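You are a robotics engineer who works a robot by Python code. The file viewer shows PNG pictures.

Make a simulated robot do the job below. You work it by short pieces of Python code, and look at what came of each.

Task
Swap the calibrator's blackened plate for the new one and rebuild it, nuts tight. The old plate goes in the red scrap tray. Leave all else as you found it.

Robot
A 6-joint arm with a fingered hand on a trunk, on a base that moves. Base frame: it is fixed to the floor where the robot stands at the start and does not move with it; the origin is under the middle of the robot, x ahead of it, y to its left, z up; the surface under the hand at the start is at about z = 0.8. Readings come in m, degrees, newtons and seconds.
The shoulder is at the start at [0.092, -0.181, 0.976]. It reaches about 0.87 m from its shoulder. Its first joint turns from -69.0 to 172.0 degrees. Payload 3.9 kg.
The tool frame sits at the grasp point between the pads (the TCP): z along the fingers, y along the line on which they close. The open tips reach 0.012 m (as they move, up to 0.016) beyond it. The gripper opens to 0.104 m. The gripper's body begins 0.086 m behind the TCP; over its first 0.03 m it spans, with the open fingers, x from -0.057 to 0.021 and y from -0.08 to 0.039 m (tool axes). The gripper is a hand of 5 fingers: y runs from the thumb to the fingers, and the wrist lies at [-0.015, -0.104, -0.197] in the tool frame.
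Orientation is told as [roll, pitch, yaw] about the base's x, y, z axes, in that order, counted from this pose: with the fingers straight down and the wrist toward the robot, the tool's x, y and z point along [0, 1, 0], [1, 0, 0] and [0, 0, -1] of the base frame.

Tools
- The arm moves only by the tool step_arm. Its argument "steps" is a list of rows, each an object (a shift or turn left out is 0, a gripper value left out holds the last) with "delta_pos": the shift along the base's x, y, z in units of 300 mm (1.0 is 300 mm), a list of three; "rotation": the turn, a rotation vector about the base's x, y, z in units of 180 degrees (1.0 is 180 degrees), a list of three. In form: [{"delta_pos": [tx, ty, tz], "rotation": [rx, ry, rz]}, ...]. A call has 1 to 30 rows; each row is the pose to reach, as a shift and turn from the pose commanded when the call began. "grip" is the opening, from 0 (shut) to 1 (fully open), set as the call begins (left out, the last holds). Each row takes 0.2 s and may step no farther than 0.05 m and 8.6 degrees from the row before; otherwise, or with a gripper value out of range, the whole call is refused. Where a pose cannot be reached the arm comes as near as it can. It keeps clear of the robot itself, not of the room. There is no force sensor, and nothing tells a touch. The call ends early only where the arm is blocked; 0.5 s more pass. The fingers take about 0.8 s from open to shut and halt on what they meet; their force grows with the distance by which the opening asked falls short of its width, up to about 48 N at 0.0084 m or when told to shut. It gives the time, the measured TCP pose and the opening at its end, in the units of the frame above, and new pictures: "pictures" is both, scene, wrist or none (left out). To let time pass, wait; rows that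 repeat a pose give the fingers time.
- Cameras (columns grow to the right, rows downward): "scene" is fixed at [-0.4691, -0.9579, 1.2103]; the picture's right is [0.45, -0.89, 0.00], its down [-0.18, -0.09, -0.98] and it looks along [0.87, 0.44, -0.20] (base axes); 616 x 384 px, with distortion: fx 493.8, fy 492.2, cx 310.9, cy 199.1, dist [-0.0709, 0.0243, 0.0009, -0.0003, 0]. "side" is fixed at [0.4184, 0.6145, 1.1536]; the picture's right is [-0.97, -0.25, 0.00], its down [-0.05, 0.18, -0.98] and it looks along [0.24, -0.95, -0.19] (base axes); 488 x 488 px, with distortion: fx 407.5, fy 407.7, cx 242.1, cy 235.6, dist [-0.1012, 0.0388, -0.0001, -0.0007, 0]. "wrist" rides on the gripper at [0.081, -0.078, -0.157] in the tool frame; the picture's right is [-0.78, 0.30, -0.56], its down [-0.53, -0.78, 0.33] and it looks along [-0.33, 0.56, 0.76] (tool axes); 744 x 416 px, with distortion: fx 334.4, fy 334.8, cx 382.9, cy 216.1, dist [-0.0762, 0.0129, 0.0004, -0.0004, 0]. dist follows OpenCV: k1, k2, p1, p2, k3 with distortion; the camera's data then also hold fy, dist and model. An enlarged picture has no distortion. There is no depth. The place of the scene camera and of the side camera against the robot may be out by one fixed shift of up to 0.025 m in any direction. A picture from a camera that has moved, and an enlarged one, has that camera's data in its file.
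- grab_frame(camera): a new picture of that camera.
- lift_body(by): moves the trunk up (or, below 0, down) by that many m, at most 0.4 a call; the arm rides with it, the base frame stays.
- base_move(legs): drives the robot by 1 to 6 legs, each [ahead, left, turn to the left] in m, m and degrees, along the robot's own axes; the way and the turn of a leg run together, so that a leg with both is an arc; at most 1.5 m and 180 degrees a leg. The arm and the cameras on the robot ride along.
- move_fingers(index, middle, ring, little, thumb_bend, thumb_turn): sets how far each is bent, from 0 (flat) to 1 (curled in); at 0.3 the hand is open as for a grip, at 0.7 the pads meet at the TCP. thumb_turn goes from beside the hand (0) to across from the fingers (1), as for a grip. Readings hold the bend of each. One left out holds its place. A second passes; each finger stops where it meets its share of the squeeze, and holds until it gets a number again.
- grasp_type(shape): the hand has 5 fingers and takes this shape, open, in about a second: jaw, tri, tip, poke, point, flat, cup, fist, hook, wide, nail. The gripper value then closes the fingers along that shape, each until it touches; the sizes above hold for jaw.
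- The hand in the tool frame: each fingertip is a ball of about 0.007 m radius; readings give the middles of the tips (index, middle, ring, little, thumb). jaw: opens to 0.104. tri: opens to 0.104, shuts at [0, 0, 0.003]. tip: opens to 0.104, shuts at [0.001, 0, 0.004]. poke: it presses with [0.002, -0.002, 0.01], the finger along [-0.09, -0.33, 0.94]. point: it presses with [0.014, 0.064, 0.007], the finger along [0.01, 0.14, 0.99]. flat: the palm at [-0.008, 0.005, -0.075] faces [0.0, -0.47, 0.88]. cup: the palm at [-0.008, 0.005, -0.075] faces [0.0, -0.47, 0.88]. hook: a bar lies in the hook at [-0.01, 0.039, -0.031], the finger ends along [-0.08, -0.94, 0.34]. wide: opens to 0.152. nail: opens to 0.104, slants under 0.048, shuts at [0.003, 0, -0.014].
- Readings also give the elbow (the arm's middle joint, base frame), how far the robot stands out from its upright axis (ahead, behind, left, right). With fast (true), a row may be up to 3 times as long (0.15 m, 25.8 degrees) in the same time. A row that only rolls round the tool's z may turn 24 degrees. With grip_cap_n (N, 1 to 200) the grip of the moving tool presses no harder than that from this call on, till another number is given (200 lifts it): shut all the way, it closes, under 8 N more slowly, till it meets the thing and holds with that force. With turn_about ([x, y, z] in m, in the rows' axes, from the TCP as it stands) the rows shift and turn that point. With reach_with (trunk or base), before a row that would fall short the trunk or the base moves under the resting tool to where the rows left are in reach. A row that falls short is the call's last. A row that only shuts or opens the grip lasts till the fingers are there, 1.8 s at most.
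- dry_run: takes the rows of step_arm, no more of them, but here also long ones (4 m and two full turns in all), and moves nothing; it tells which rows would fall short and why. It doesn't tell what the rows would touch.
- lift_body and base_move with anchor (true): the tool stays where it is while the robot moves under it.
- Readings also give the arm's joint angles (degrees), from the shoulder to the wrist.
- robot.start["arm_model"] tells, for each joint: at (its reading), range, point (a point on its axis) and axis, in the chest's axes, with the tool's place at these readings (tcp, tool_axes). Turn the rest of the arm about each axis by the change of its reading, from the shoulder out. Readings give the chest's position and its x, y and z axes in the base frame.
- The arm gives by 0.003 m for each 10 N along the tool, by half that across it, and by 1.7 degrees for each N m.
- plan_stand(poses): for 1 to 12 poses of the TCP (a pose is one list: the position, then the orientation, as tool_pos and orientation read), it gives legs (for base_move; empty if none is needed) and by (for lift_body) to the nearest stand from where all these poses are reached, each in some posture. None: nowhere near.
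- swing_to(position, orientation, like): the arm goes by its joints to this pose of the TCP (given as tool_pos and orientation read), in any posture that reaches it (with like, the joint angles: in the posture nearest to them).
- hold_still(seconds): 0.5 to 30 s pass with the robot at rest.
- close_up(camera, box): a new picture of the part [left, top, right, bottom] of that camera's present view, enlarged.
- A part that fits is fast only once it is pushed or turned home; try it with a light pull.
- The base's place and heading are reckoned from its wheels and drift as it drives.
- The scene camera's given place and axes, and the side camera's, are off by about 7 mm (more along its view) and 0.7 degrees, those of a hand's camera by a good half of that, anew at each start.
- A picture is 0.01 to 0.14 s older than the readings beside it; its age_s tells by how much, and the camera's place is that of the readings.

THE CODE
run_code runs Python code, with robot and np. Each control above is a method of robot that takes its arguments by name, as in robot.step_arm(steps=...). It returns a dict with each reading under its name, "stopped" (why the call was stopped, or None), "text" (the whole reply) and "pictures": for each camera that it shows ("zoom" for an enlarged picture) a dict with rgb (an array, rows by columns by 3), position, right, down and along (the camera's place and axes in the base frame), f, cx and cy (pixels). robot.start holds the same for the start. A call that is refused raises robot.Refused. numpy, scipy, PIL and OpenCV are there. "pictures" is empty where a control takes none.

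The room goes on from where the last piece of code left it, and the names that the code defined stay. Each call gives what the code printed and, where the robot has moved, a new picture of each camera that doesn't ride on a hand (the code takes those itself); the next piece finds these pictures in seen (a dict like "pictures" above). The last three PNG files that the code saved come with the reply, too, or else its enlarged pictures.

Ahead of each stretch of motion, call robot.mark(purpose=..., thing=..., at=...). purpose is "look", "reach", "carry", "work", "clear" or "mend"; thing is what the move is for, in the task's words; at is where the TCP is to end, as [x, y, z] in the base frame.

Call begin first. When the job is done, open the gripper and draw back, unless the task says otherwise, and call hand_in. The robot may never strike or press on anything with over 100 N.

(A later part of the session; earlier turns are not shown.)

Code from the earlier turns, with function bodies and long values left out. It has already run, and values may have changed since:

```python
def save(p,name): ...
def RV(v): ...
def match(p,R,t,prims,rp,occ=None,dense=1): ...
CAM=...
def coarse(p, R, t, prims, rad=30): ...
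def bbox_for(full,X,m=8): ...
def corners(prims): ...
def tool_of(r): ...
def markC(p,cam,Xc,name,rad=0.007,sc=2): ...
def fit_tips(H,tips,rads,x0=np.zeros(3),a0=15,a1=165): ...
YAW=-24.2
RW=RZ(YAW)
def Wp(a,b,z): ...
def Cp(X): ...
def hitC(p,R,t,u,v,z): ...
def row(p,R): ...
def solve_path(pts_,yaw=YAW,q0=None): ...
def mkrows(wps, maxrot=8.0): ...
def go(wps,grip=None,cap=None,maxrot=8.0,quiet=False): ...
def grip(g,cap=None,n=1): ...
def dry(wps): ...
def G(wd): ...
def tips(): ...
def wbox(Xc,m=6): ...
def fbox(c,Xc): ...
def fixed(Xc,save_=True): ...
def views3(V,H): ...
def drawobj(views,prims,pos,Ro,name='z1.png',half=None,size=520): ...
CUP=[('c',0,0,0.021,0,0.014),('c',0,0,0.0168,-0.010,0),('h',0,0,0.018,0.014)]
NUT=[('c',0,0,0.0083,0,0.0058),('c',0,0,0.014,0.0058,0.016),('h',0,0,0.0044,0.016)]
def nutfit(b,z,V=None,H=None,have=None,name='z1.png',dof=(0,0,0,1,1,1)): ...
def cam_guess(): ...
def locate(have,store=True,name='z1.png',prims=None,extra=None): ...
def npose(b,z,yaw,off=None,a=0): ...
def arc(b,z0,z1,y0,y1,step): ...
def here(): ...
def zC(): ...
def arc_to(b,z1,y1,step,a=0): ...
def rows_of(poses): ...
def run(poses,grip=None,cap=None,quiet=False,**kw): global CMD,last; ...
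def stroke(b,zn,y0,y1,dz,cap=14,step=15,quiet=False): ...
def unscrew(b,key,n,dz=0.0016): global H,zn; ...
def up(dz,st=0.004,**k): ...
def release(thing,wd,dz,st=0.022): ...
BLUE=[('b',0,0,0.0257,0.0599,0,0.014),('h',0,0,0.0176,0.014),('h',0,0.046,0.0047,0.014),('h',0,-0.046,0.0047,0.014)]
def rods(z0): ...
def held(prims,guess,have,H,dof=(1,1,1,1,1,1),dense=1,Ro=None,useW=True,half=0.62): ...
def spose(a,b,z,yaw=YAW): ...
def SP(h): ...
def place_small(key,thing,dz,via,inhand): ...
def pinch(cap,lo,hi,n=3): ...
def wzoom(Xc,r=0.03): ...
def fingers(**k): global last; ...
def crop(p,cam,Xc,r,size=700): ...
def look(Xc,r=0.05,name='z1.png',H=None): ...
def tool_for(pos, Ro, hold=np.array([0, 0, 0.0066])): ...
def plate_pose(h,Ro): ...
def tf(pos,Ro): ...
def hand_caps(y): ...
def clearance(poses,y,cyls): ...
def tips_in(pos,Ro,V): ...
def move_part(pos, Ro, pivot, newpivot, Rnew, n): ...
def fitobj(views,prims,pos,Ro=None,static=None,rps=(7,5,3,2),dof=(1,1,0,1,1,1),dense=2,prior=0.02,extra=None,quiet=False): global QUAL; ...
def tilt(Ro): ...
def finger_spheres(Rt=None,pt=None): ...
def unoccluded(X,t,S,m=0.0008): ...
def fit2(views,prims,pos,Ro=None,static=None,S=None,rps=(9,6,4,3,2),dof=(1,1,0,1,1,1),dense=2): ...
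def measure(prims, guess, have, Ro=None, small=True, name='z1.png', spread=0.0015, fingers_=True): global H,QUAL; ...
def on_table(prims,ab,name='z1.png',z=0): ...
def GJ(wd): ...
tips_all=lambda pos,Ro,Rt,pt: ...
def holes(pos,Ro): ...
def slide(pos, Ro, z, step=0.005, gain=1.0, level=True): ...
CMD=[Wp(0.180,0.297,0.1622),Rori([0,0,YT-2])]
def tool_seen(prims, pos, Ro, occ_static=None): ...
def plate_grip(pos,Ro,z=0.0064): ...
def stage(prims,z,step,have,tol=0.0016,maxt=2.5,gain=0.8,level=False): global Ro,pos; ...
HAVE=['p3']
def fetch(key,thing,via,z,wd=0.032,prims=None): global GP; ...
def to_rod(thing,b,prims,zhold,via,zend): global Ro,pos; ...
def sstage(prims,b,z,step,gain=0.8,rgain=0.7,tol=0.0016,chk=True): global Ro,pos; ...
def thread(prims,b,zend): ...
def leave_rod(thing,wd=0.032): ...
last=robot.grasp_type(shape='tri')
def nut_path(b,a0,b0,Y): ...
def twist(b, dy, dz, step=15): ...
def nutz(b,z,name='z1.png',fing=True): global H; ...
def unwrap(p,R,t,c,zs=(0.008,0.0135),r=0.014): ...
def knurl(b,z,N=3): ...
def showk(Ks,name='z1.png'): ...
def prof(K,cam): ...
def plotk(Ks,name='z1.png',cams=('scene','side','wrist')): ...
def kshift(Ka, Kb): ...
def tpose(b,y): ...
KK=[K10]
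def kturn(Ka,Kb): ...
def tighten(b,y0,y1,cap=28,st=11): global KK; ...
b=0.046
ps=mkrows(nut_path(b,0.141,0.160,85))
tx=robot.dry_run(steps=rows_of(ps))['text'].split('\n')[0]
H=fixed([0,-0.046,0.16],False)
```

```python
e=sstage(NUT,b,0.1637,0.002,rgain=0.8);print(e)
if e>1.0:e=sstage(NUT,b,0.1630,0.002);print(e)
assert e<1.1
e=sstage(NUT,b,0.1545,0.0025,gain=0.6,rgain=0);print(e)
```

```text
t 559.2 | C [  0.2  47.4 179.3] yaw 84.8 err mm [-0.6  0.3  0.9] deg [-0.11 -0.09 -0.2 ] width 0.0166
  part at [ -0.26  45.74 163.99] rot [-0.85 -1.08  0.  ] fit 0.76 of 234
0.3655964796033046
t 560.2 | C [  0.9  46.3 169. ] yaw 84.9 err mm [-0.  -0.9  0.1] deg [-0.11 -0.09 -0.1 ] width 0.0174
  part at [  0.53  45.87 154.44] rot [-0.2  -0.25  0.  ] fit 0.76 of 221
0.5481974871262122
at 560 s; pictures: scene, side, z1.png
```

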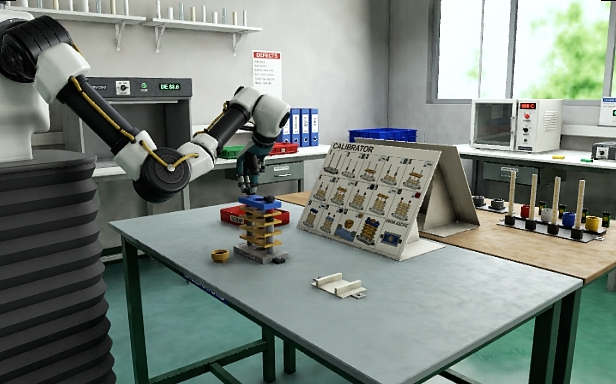

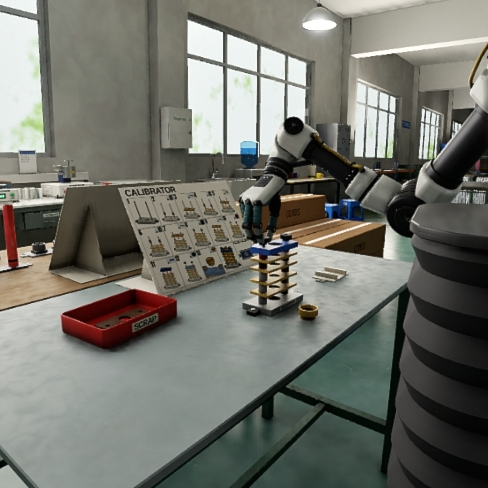

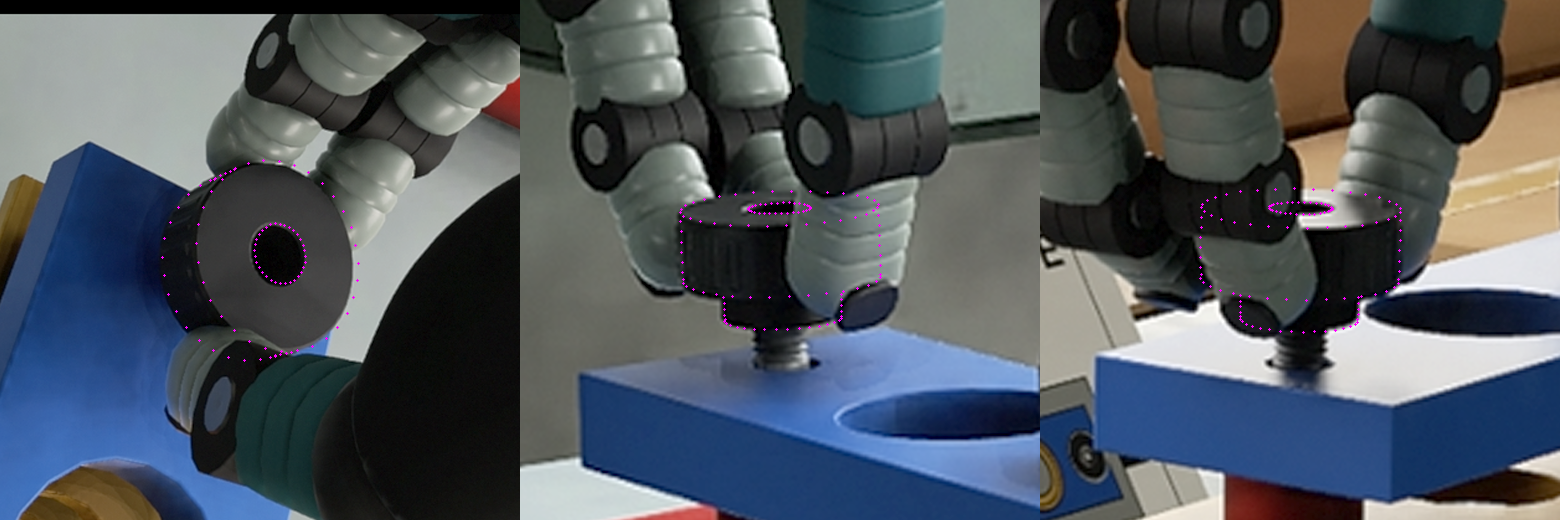

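```python
robot.mark(purpose='work',thing='nut',at=(CMD[0]-[0,0,0.0065]).tolist())
go([(CMD[0]+RW@[-0.0003,0,-0.0023],CMD[1],0.0012)])
zn=nutz(b,0.153,name='z2.png');assert abs(zn-0.153)<0.0003
ps=twist(b,-168,-0.0007);run(ps);zn=nutz(b,0.1525);print(tips())
```

```text
t 560.8 | C [  1.7  47.6 166.5] yaw 84.8 err mm [ 1.   0.3 -0.1] deg [ 0.19 -0.12 -0.2 ] width 0.0171
  nut [  0.05  46.12 152.96] fit 0.73
t 563.6 | C [ -0.3  44.2 167.1] yaw -83.1 err mm [ 0.1 -0.4  1.2] deg [-0.1  -0.01 -0.1 ] width 0.0171
  nut [  0.12  46.38 152.41] fit 0.71
[[9.8, 15.1, 4.1], [-8.8, 15.2, 4.2], [-25.2, -3.5, -66.4], [-37.1, -4.4, -71.0], [-0.7, -19.9, 3.0]]
at 564 s; pictures: scene, side, z2.png, z1.png
```

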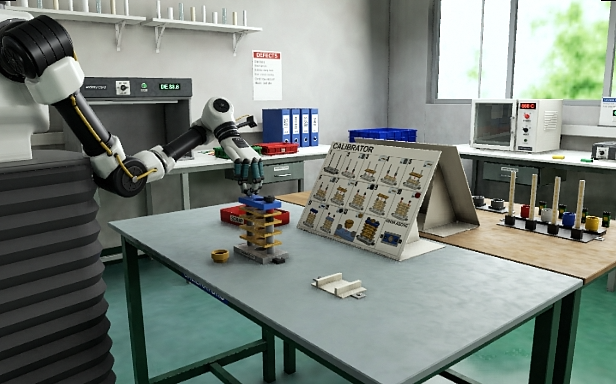

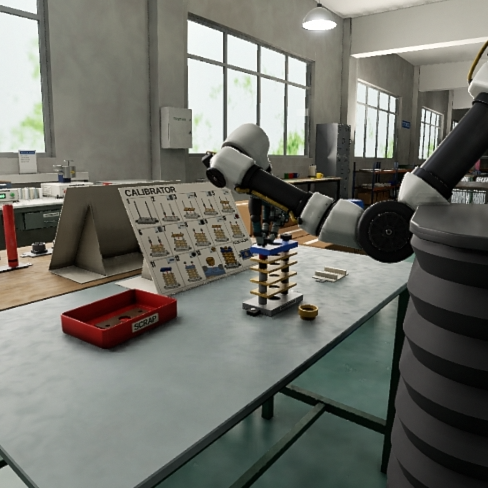

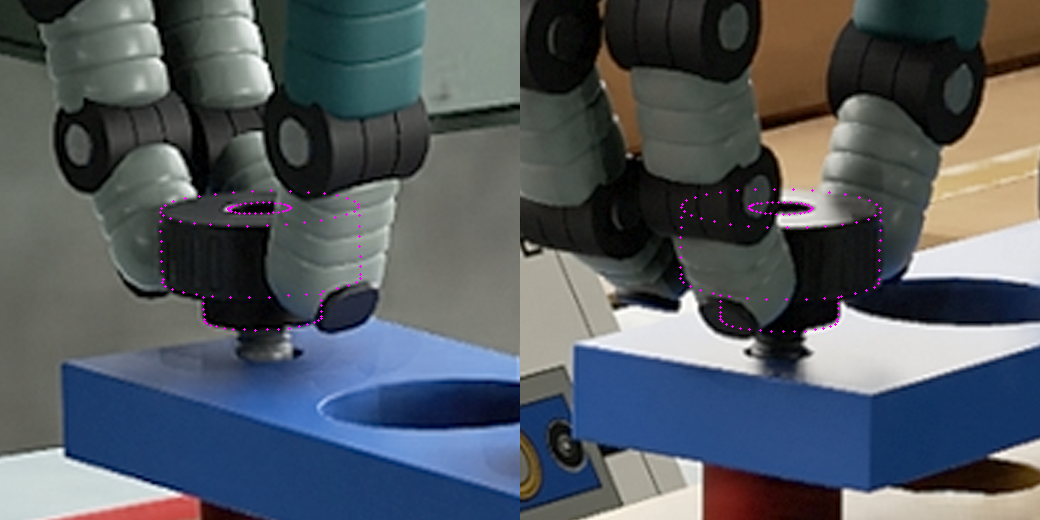

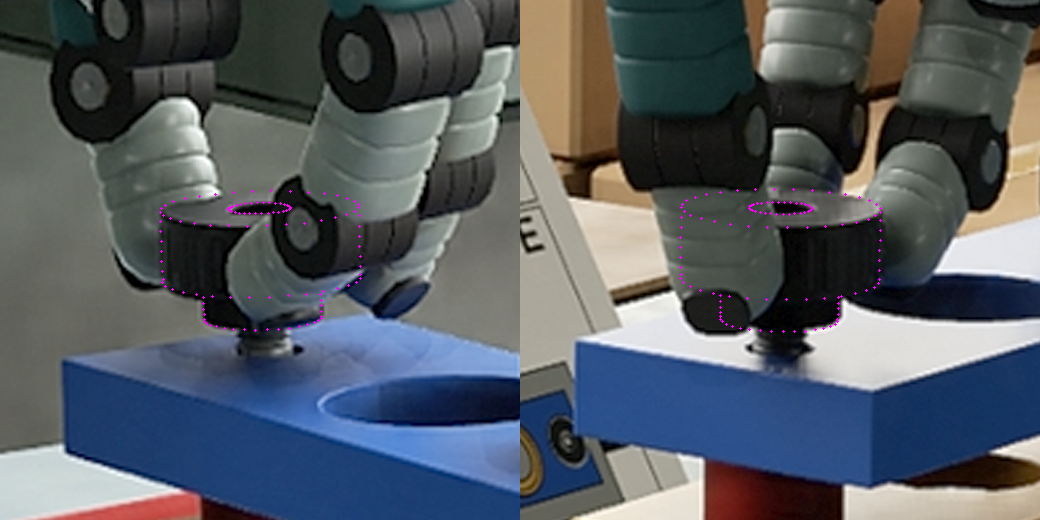

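```python
YA,YB=YAW-84.5,YAW+95
for i in range(4):
    z0=zn;stroke(b,zn,YB,YA,-0.0007);zn=nutz(b,zn-0.0006)
    assert 0.0003<z0-zn<0.00095
```

```text
t 570.6 | C [ -1.   44.9 166.7] yaw -84.9 err mm [ 0.1 -1.5 -0.6] deg [ 0.01 -0.1  -0.4 ] width 0.0193
  nut [ -0.05  46.19 151.88] fit 0.66
t 577.5 | C [ -2.5  46.1 166.8] yaw -84.9 err mm [-1.4 -0.3  0. ] deg [-0.17 -0.32 -0.4 ] width 0.0185
  nut [ -0.03  45.88 151.32] fit 0.72
t 584.5 | C [ -2.9  44.9 167.3] yaw -84.7 err mm [-1.9 -1.5  1.1] deg [-0.26 -0.43 -0.2 ] width 0.0176
  nut [ -0.1   46.12 150.71] fit 0.67
t 591.2 | C [ -1.4  46.3 166.7] yaw -84.9 err mm [-0.3 -0.1  1.1] deg [ 0.   0.  -0.4] width 0.0208
  nut [ -0.09  46.11 150.12] fit 0.72
at 591 s; pictures: scene, side, z1.png
```

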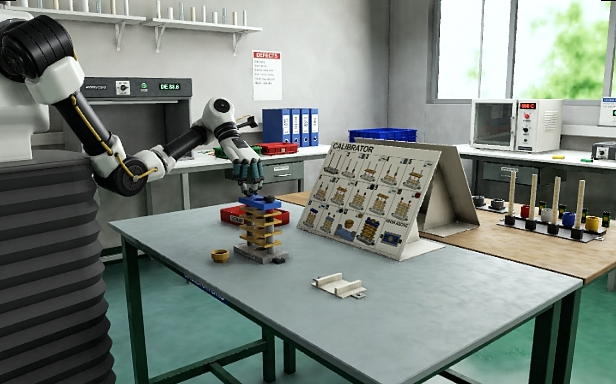

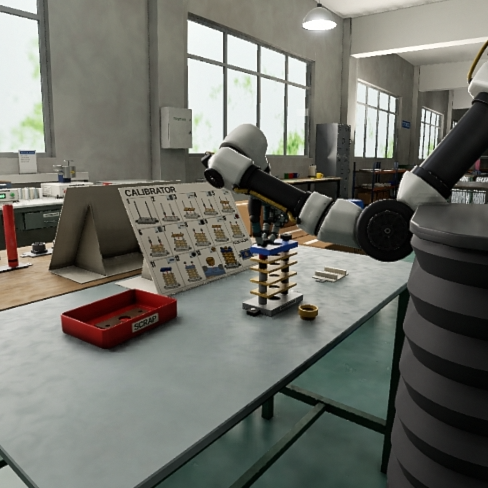

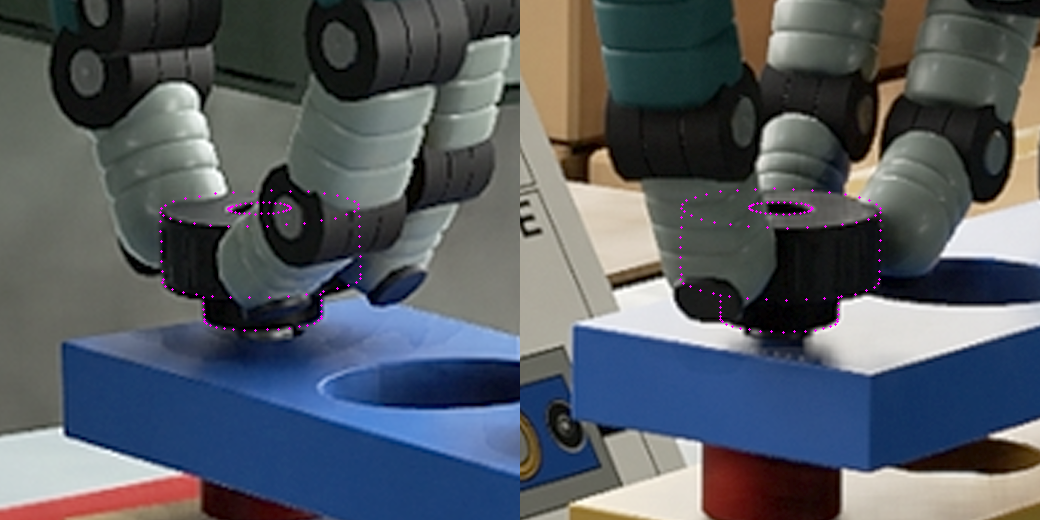

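```python
for i in range(3):
    z0=zn;stroke(b,zn,YB,YA,-0.0006);zn=nutz(b,zn-0.0006)
    assert 0.0003<z0-zn<0.00095
```

```text
t 598.3 | C [ -0.2  44.7 165.9] yaw -84.7 err mm [ 0.8 -1.7  0.8] deg [-0.37 -0.34 -0.2 ] width 0.02
  nut [ -0.07  46.08 149.49] fit 0.68
t 605.6 | C [ -1.4  46.1 164.5] yaw -84.8 err mm [-0.3 -0.3  0. ] deg [-0.13  0.29 -0.3 ] width 0.0209
  nut [ -0.02  46.13 148.79] fit 0.67
t 612.9 | C [ -1.   46.2 165. ] yaw -84.6 err mm [ 0.  -0.2  1.2] deg [ 0.02 -0.2  -0.1 ] width 0.0185
  nut [  0.22  46.49 148.12] fit 0.74
at 613 s; pictures: scene, side, z1.png
```

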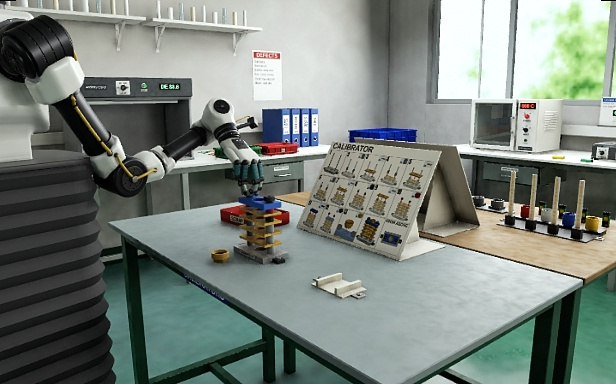

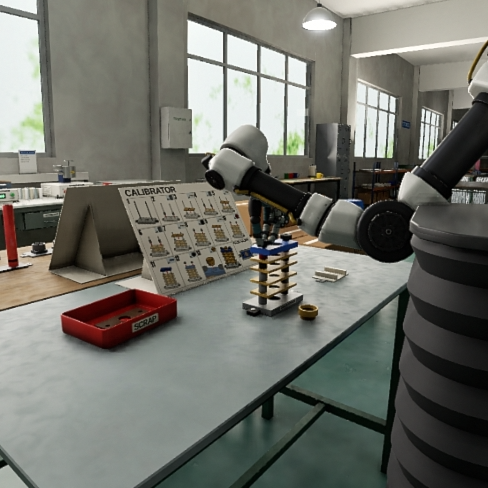

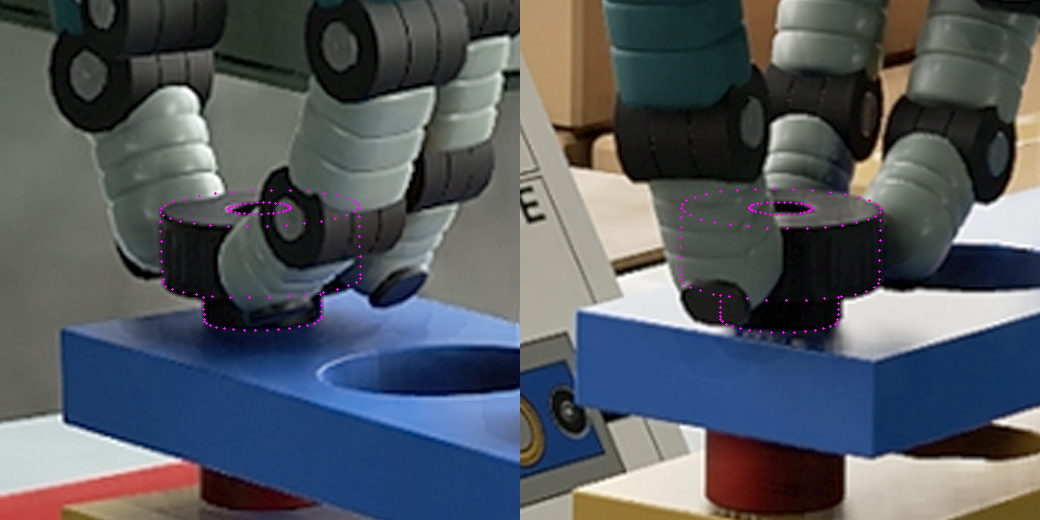

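```python
OFFT=np.array([-0.0005,0.0005,0])
run(here()+[tpose(b,y) for y in np.linspace(-84.5,72,8)[1:]],grip=G(0.038),quiet=True)
run(here()*2,grip=0,cap=27);print(tips())
run([tpose(b,y) for y in np.linspace(72,28,6)[1:]]);print(tips());zn=nutz(b,0.148,name=None)
zn=tighten(b,28,-83)
```

```text
t 617.6 | C [ -0.5  45.9 164.7] yaw 72.1 err mm [0.1 0.2 1.1] deg [0.06 0.19 0.1 ] width 0.0185
[[10.6, 16.1, 4.5], [-8.7, 15.6, 4.1], [-23.9, -7.0, -61.7], [-35.0, -8.2, -67.0], [-0.2, -18.7, 2.6]]
t 619.2 | C [ -0.7  46.4 164.9] yaw 27.7 err mm [-0.   0.2  1.3] deg [-0.09 -0.05 -0.3 ] width 0.0191
[[9.1, 15.3, 4.7], [-8.7, 15.6, 4.1], [-25.0, -5.5, -65.3], [-38.0, -6.3, -69.7], [0.2, -18.4, 3.2]]
  nut [  0.01  46.11 148.05] fit 0.84
t 620.1 | C [ -0.8  46.8 164.9] yaw 17.1 err mm [-0.2  0.4  1.3] deg [ 0.15 -0.16  0.1 ] width 0.0165
  hand turned -10.6; nut turned -8.1 mod 15 (corr 0.97)
    step -8.1 total -8.1 [9.1, 15.3, 4.7] [-8.7, 15.6, 4.1] [0.5, -16.5, 2.6]
t 621.1 | C [ -0.5  46.  164.9] yaw 6.3 err mm [ 0.1 -0.4  1.3] deg [ 0.21 -0.08  0.3 ] width 0.0163
  hand turned -10.8; nut turned -11.3 mod 15 (corr 0.96)
    step -11.3 total -19.4 [10.7, 14.8, 4.6] [-7.6, 16.7, 4.0] [1.0, -18.0, 3.2]
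t 621.8 | C [ -0.4  47.1 163.4] yaw -4.8 err mm [ 0.1  0.5 -0.2] deg [ 0.2  -0.02  0.2 ] width 0.0172
  hand turned -11.1; nut turned -6.6 mod 15 (corr 0.79)
    step -6.6 total -26.0 [10.7, 14.8, 4.6] [-9.2, 15.6, 4.9] [-0.9, -18.5, 2.0]
t 622.7 | C [ -0.3  47.  163.3] yaw -15.8 err mm [ 0.   0.4 -0.3] deg [0.05 0.19 0.2 ] width 0.0164
  hand turned -11.0; nut turned -10.5 mod 15 (corr 0.95)
    step -10.5 total -36.5 [10.7, 14.8, 4.6] [-9.2, 15.6, 4.9] [-1.0, -18.8, 3.0]
t 623.5 | C [ -0.4  46.8 163.4] yaw -26.8 err mm [-0.2  0.2 -0.2] deg [-0.   -0.22  0.2 ] width 0.016
  hand turned -11.0; nut turned -10.5 mod 15 (corr 0.94)
    step -10.5 total -47.0 [10.7, 14.8, 4.6] [-9.2, 15.6, 4.9] [-0.4, -18.0, 2.4]
t 624.3 | C [ -0.3  46.8 163.2] yaw -37.6 err mm [-0.2  0.1 -0.4] deg [-0.04 -0.22  0.4 ] width 0.0169
  hand turned -10.8; nut turned -14.3 mod 15 (corr 0.91)
    step 0.7 total -46.3 [9.1, 15.1, 3.8] [-9.8, 15.0, 3.8] [1.3, -17.8, 3.4]
t 625.0 | C [  0.4  46.4 163.2] yaw -48.9 err mm [ 0.3 -0.3 -0.4] deg [0.08 0.07 0.1 ] width 0.0167
  hand turned -11.3; nut turned -7.3 mod 15 (corr 0.97)
    step -7.3 total -53.6 [8.5, 14.4, 3.1] [-8.6, 16.3, 3.9] [-1.7, -17.8, 2.3]
t 625.9 | C [  1.5  47.5 163.1] yaw -59.8 err mm [ 1.3  0.8 -0.5] deg [0.22 0.01 0.2 ] width 0.0167
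  hand turned -10.9; nut turned -5.4 mod 15 (corr 0.96)
    step -5.4 total -59.0 [8.5, 14.4, 3.1] [-8.6, 16.3, 3.9] [-2.2, -18.0, 1.8]
t 626.7 | C [  1.5  47.3 163.2] yaw -70.7 err mm [ 1.2  0.7 -0.4] deg [0.19 0.07 0.3 ] width 0.0162
  hand turned -10.9; nut turned -9.9 mod 15 (corr 0.95)
    step -9.9 total -68.9 [10.0, 14.6, 3.0] [-7.0, 15.9, 3.4] [-2.2, -18.0, 1.8]
t 627.6 | C [  1.5  47.3 163.2] yaw -81.5 err mm [ 1.1  0.7 -0.4] deg [0.1  0.01 0.5 ] width 0.0161
  hand turned -10.8; nut turned -10.3 mod 15 (corr 0.92)
    step -10.3 total -79.2 [10.0, 14.6, 3.0] [-7.0, 15.9, 3.4] [-2.2, -18.0, 1.8]
  nut [ -0.1   46.06 147.78] fit 0.73
at 628 s; pictures: scene, side, z1.png, z3.png, z2.png
```

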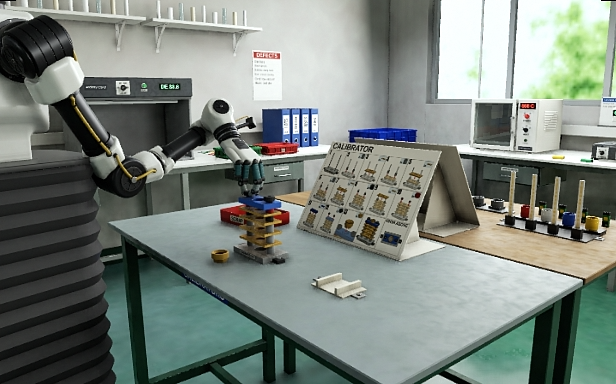

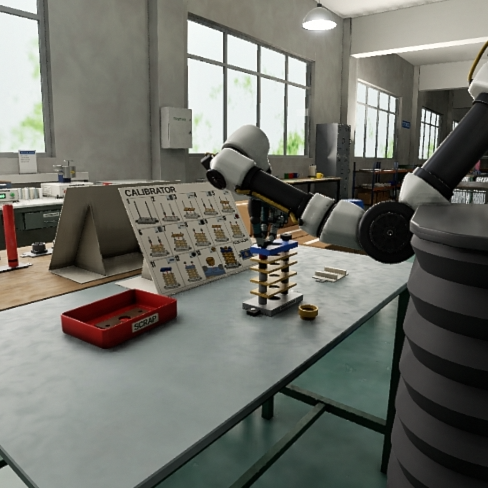

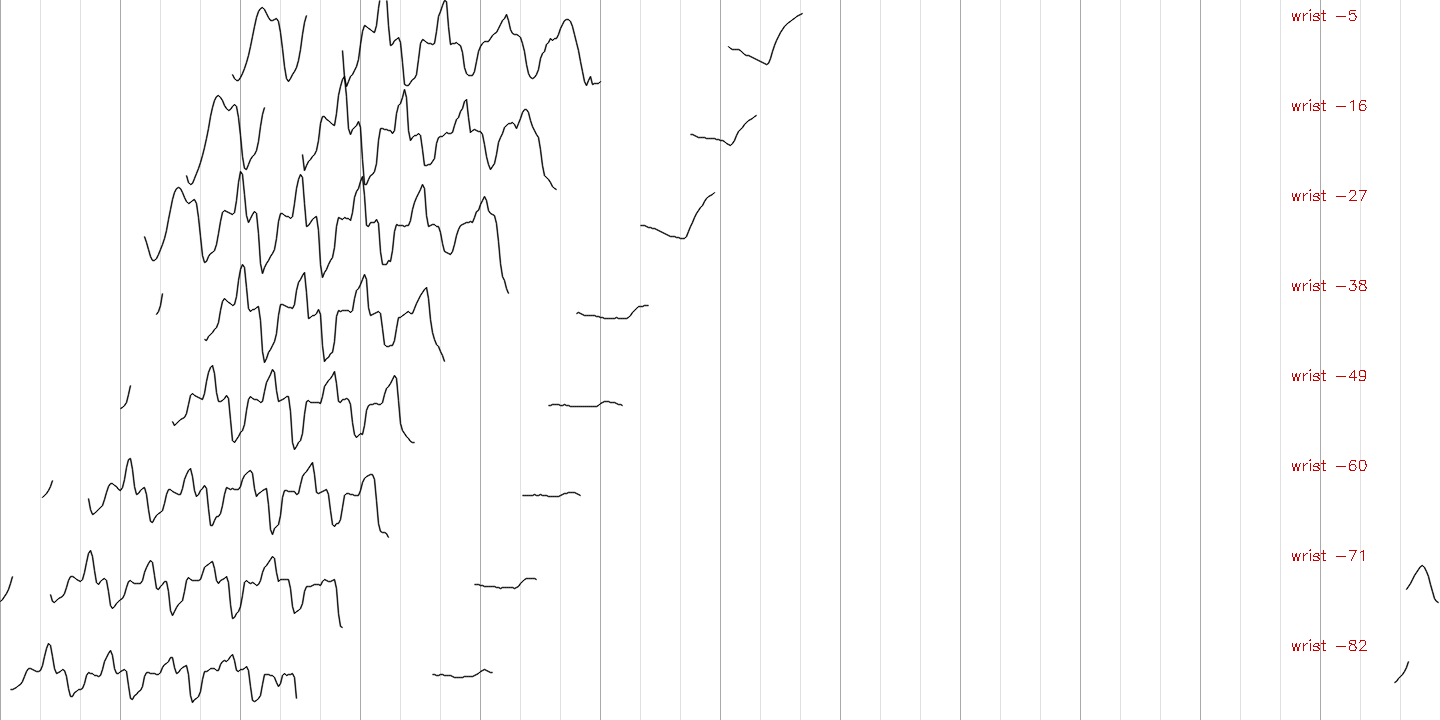

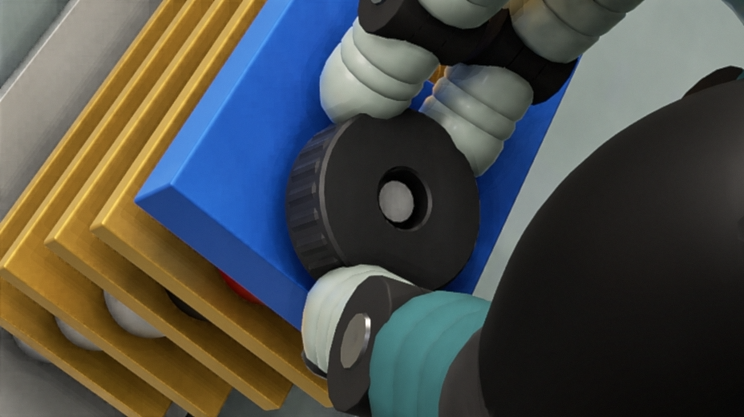

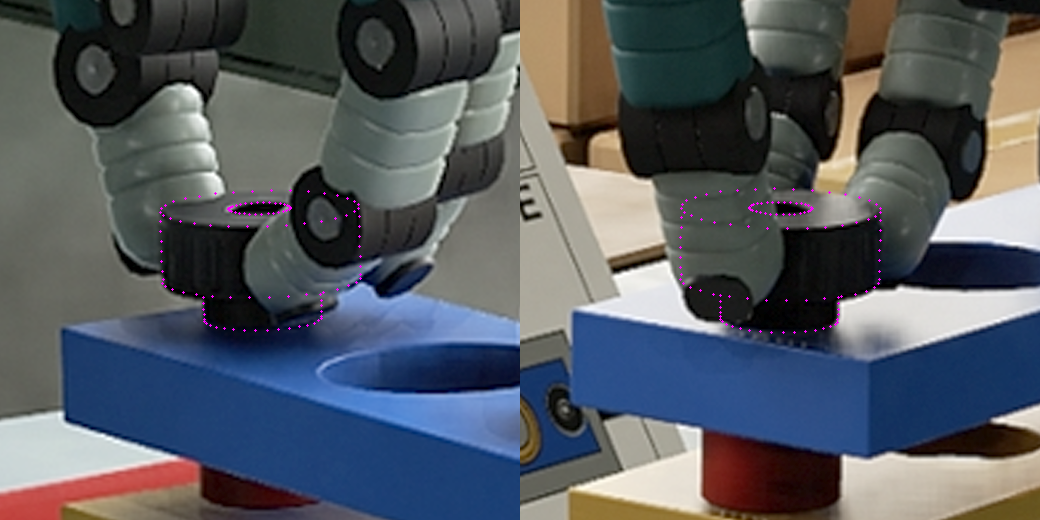

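```python
run(here()+[tpose(b,y) for y in(-60,-38,-16,6)],grip=G(0.036),quiet=True)
H=fixed([0,b,0.16],False);nutfit(b,0.148,None,H,name=None and 'z2.png' or 'z2.png')
run(here()*2,grip=0,cap=28);print(tips())
zn=tighten(b,6,-83)
```

```text
obj at [  0.09  45.87 147.75] rot [0. 0. 0.] n 479 med 0.32 in 0.81
t 632.1 | C [ -0.7  44.4 163.5] yaw 5.9 err mm [-0.2 -2.1 -0.1] deg [-0.19 -0.12 -0.1 ] width 0.0199
[[8.5, 16.7, 3.9], [-9.2, 15.3, 2.7], [-24.4, -6.9, -60.5], [-36.3, -6.3, -66.0], [-0.1, -18.4, 2.0]]
t 633.1 | C [ -2.4  43.3 162.1] yaw -4.8 err mm [-2.  -3.2 -1.5] deg [0.01 0.1  0.2 ] width 0.0173
  hand turned -10.7; nut turned -14.7 mod 15 (corr 0.87)
    step 0.3 total 0.3 [11.2, 16.8, 3.7] [-7.7, 15.3, 3.3] [-2.8, -16.6, 2.0]
t 633.9 | C [ -1.3  45.3 163.1] yaw -15.5 err mm [-1.  -1.3 -0.5] deg [0.25 0.14 0.5 ] width 0.0173
  hand turned -10.7; nut turned -17.7 mod 15 (corr 0.88)
    step -2.7 total -2.4 [10.9, 14.6, 2.8] [-7.6, 15.5, 2.5] [-2.8, -16.6, 2.0]
t 634.6 | C [ -1.5  44.9 163.2] yaw -26.3 err mm [-1.3 -1.8 -0.4] deg [-0.04  0.13  0.7 ] width 0.0169
  hand turned -10.8; nut turned -15.8 mod 15 (corr 0.83)
    step -0.8 total -3.2 [12.2, 14.2, 3.0] [-9.3, 15.8, 2.6] [-2.8, -16.6, 2.0]
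t 635.4 | C [ -3.4  39.8 163.2] yaw -37.8 err mm [-3.3 -6.9 -0.4] deg [-0.25  0.32  0.2 ] width 0.0178
  hand turned -11.5; nut turned -15.0 mod 15 (corr 0.92)
    step 0.0 total -3.2 [5.0, 15.8, 3.9] [-10.9, 7.5, -0.2] [-0.7, -17.2, 2.1]
skid
  nut [  0.    46.15 147.81] fit 0.74
at 635 s; pictures: scene, side, z1.png, z3.png, z2.png
```

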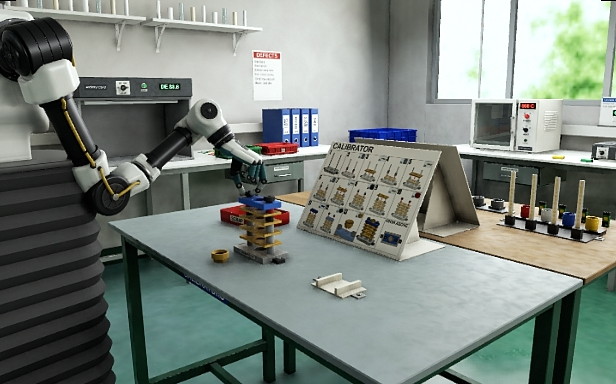

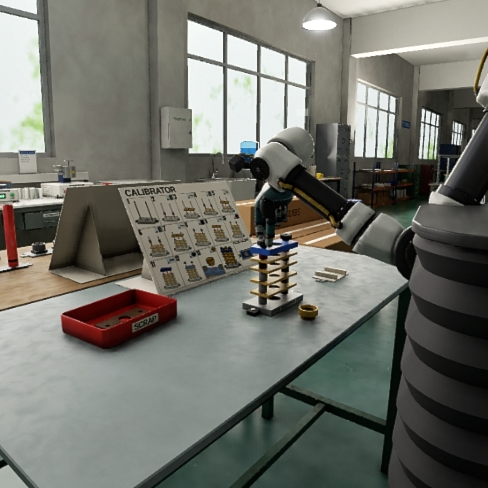

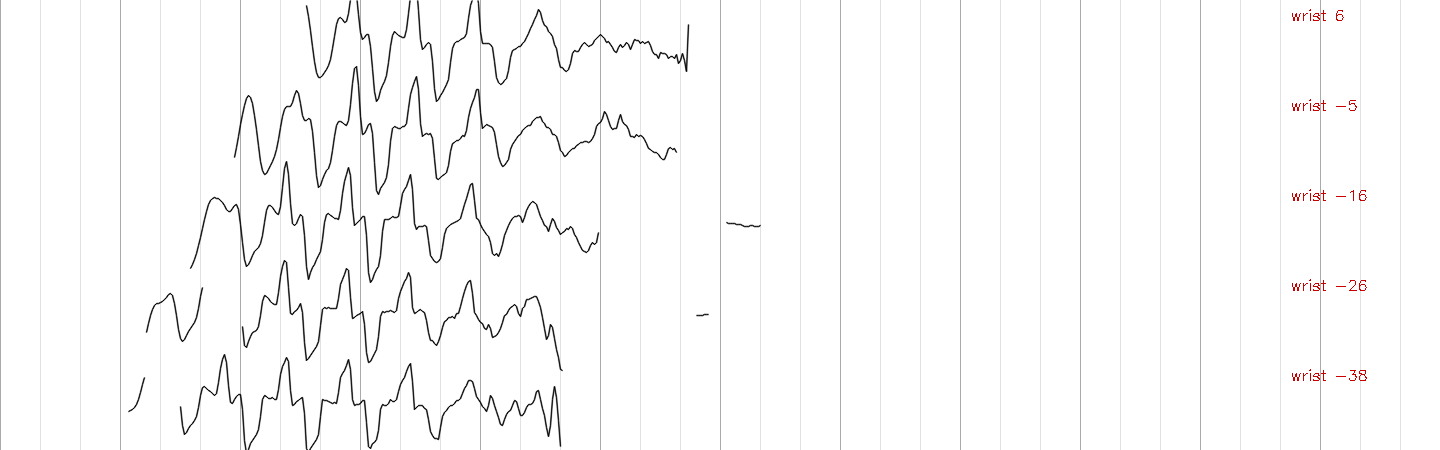

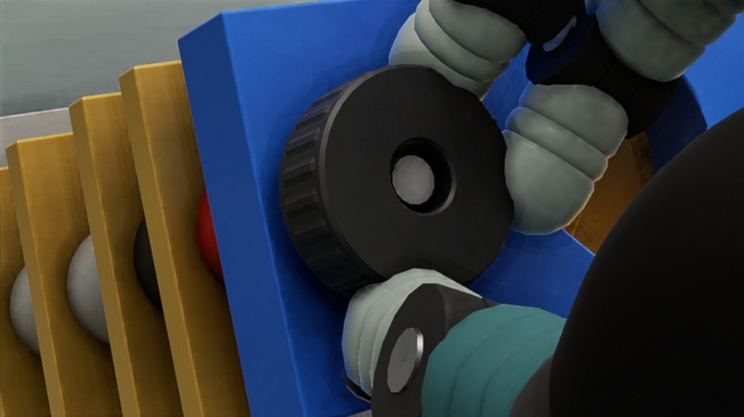

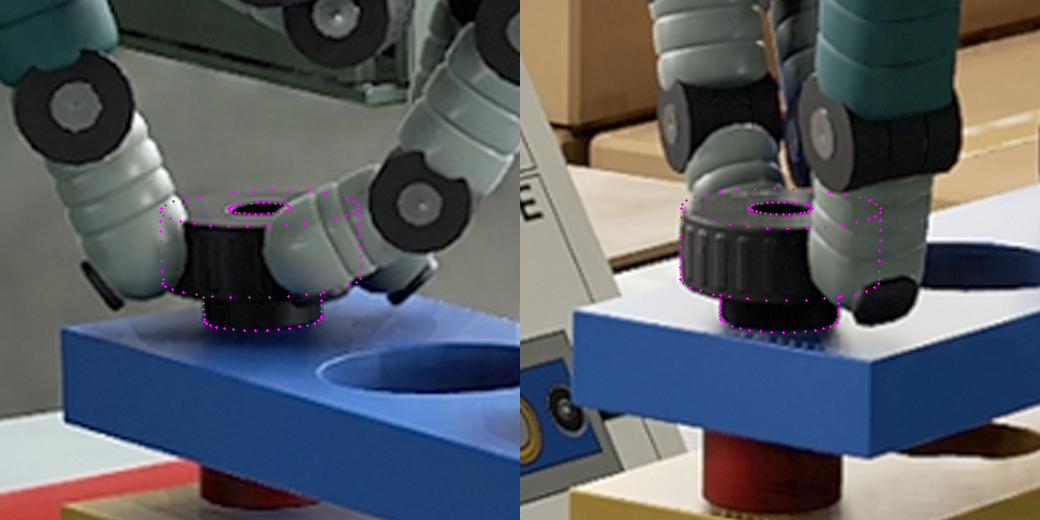

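```python
HAVE.append('nL')
robot.mark(purpose='clear',thing='nut',at=Wp(0.0,0.046,0.186).tolist())
run(here()+mkrows([(CMD[0]+[0,0,0.007],CMD[1],0.007),(Wp(0.0,0.046,0.186),YAW-14,0.012)]),grip=G(0.042))
for bb in(0.046,-0.046):
    H=fixed([0,bb,0.16],False);nutfit(bb,0.148,None,H,name='z2.png')
pc,Rc=measure(CUP,[-0.1057,0.0228,0.010],HAVE,name=None,fingers_=False)
drawobj([(H[c],*CAM[c]) for c in H],CUP,pc,Rc,'z1.png',half=0.9)
pb2,Rb2=measure(BLUE,[0,0,0.134],[h for h in HAVE if h!='blue'],small=False,fingers_=False,name=None)
drawobj([(H[c],*CAM[c]) for c in H],BLUE,pb2,Rb2,'z3.png',half=0.62)
```

```text
t 637.8 | C [ -0.4  44.5 185.7] yaw -14.0 err mm [-0.4 -1.5 -0.3] deg [-0.27  0.17  0.  ] width 0.0432
  obj at [  0.    45.99 147.74] rot [0. 0. 0.] n 479 med 0.28 in 0.84
  obj at [ -0.   -46.03 147.74] rot [0. 0. 0.] n 484 med 0.28 in 0.86
  part at [-105.69   22.68   10.1 ] rot [ 0.14 -0.02  0.  ] fit 0.75 of 473
  part at [  0.4   -0.43 133.79] rot [-0.02 -0.01 -0.34] fit 0.76 of 348
at 638 s; pictures: scene, side, z2.png, z1.png, z3.png
```

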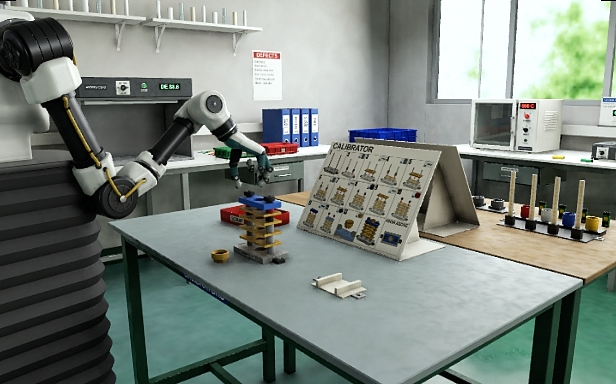

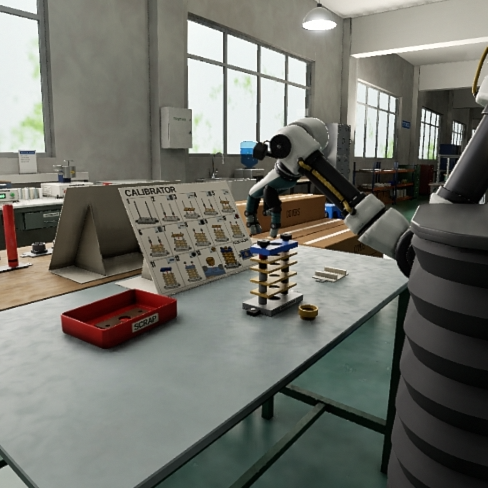

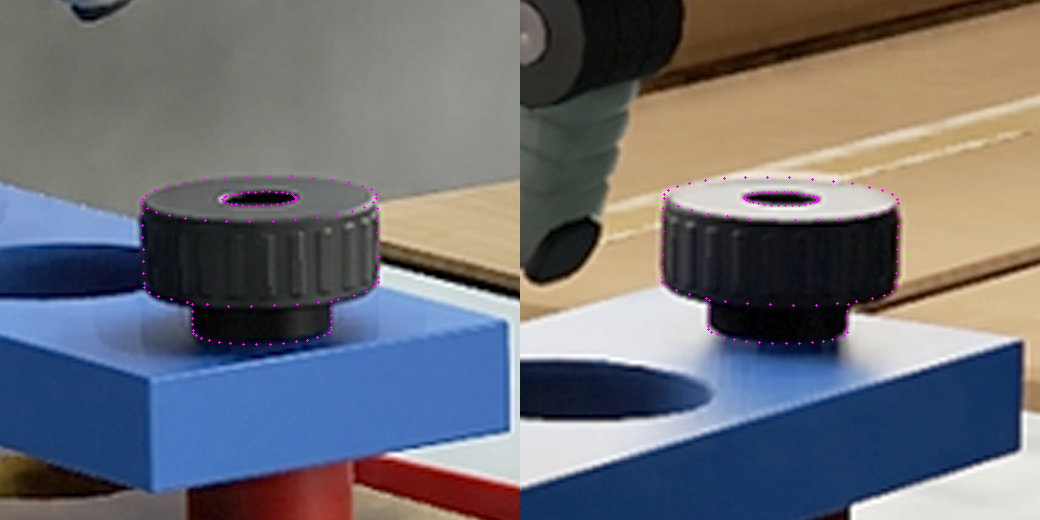

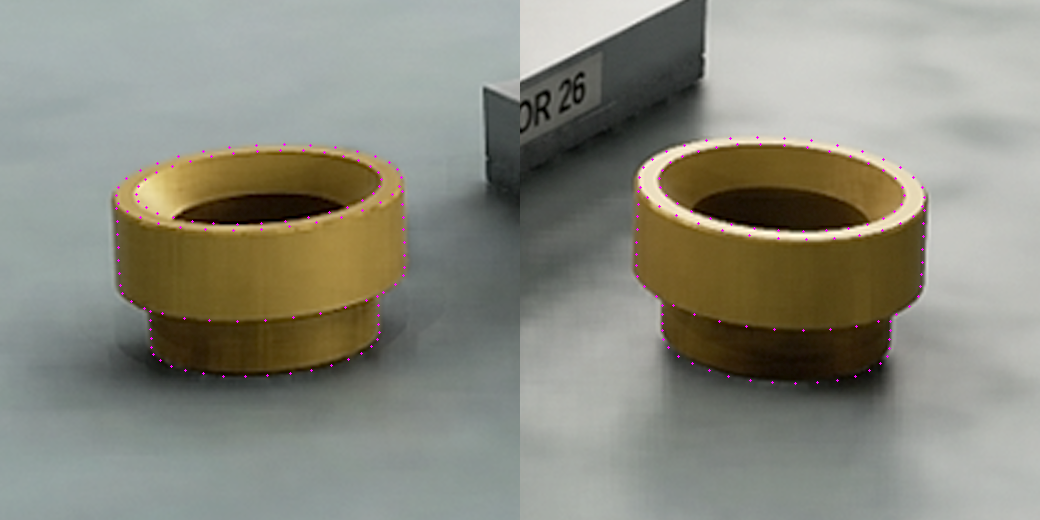

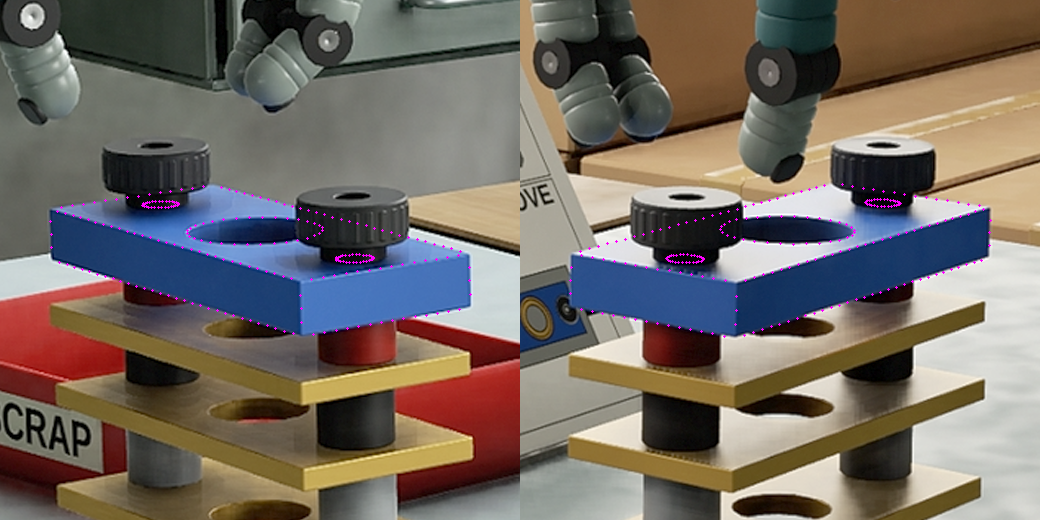

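```python
pS=Wp(pc[0]-0.0003,pc[1]-0.0005,0.0222)
robot.mark(purpose='reach',thing='brass cup',at=pS.tolist())
go([(Wp(-0.05,0.032,0.187),YAW,0.03),(Wp(-0.085,0.022,0.182),YAW,0.036),(Wp(-0.103,0.022,0.16),YAW,0.03),(pS+[0,0,0.04],YAW,0.035),(pS+[0,0,0.010],YAW,0.015),(pS,YAW,0.005)],grip=G(0.057))
print(tips());tool_seen(CUP,pc,np.eye(3));fixed(pc+[0,0,0.01],True)
```

```text
t 641.3 | C [-105.7   22.5   22.3] yaw -0.1 err mm [0.3 0.4 0.1] deg [-0.1 -0.1 -0.1] width 0.0571
[[9.2, 35.8, 3.8], [-9.2, 36.6, 3.5], [-25.2, -6.6, -55.0], [-36.8, -7.8, -61.2], [0.3, -36.9, 3.0]]
  seen tool in C [-105.4   20.9   19.1] vs cmd [ 0.5 -1.2 -3.1] [-0.1  -0.1  -3.77] fit 0.58 of 100
at 641 s; pictures: scene, side, z1.png, z2.png, z3.png
```

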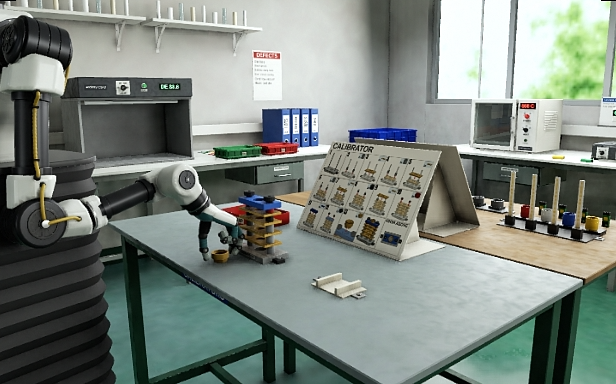

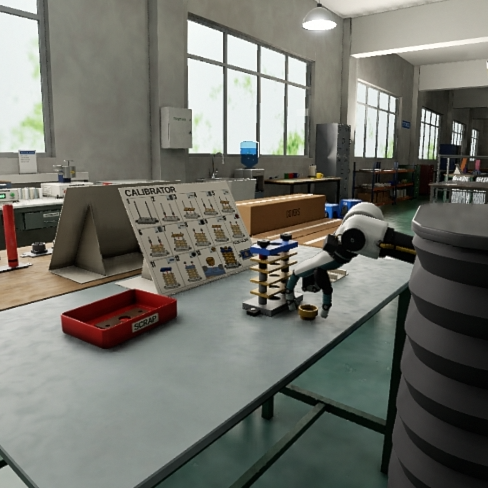

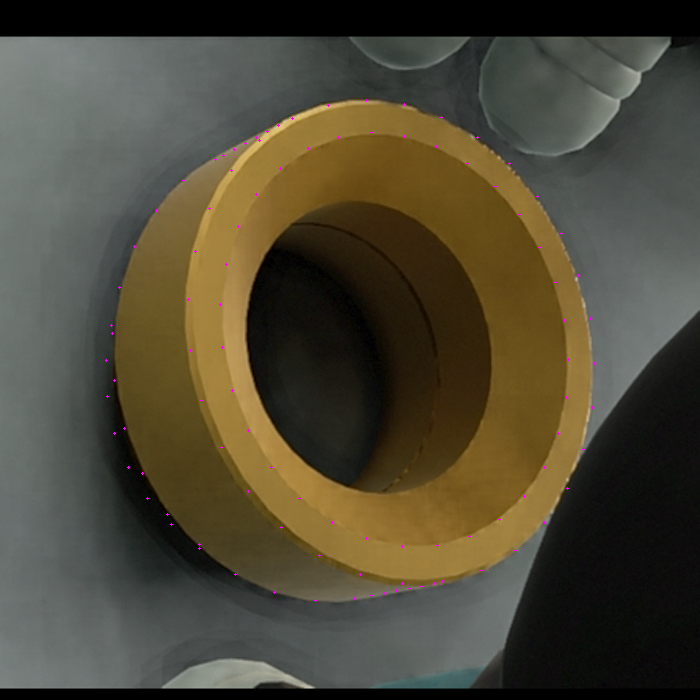

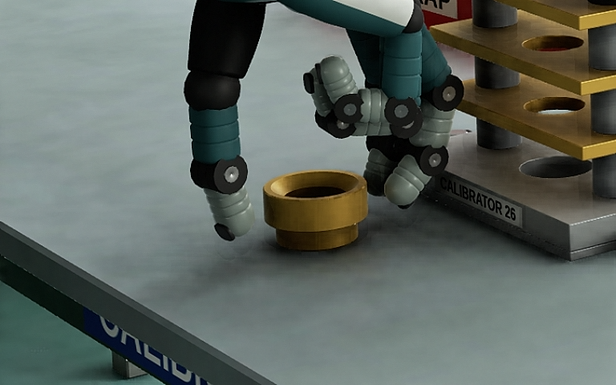

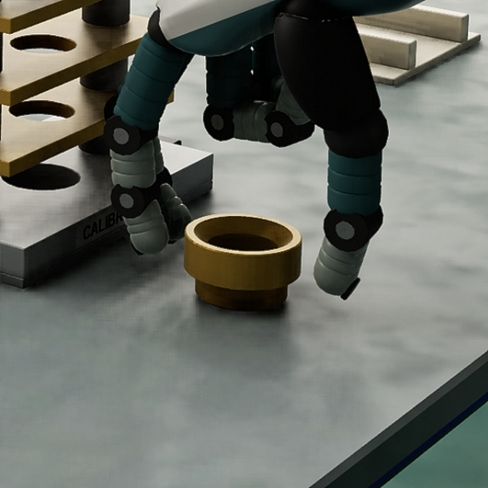

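```python
pinch(18,0.028,0.042)
TG=np.array([pb2[0],pb2[1]])
robot.mark(purpose='carry',thing='brass cup',at=Wp(TG[0],TG[1],0.160).tolist())
pf=Wp(TG[0]-0.0003,TG[1]-0.0005,0.1625+0.0121)
go([(CMD[0]+[0,0,0.008],YAW,0.004),(Wp(-0.103,0.02,0.16),YAW,0.035),(Wp(-0.085,0.012,0.184),YAW,0.03),(Wp(-0.035,0.001,0.187),YAW,0.028),(pf+[0,0,0.009],YAW,0.018),(pf+[0,0,0.003],YAW,0.006),(pf,YAW,0.002)]);print(tips())
pos,Ro=measure(CUP,[0,0,0.1625],HAVE)
```

```text
t 643.0 | C [-105.6   22.5   22.2] yaw -0.1 err mm [ 0.4  0.3 -0. ] deg [-0.1 -0.1 -0.1] width 0.0349
[[10.2, 25.0, 4.5], [-8.0, 23.4, 4.7], [-24.7, -7.4, -59.8], [-35.7, -8.4, -67.1], [0.2, -26.0, 3.2]]
t 647.2 | C [  0.7  -0.9 175.1] yaw -0.1 err mm [0.6 0.  0.5] deg [-0.1  0.  -0.1] width 0.0338
[[8.8, 24.1, 4.1], [-10.0, 24.2, 3.2], [-25.6, -4.0, -65.2], [-36.6, -5.1, -70.9], [-0.9, -26.1, 2.9]]
  part at [  0.04   0.29 163.48] rot [-1.75  0.9  -0.  ] fit 0.72 of 316
at 647 s; pictures: scene, side, z1.png
```

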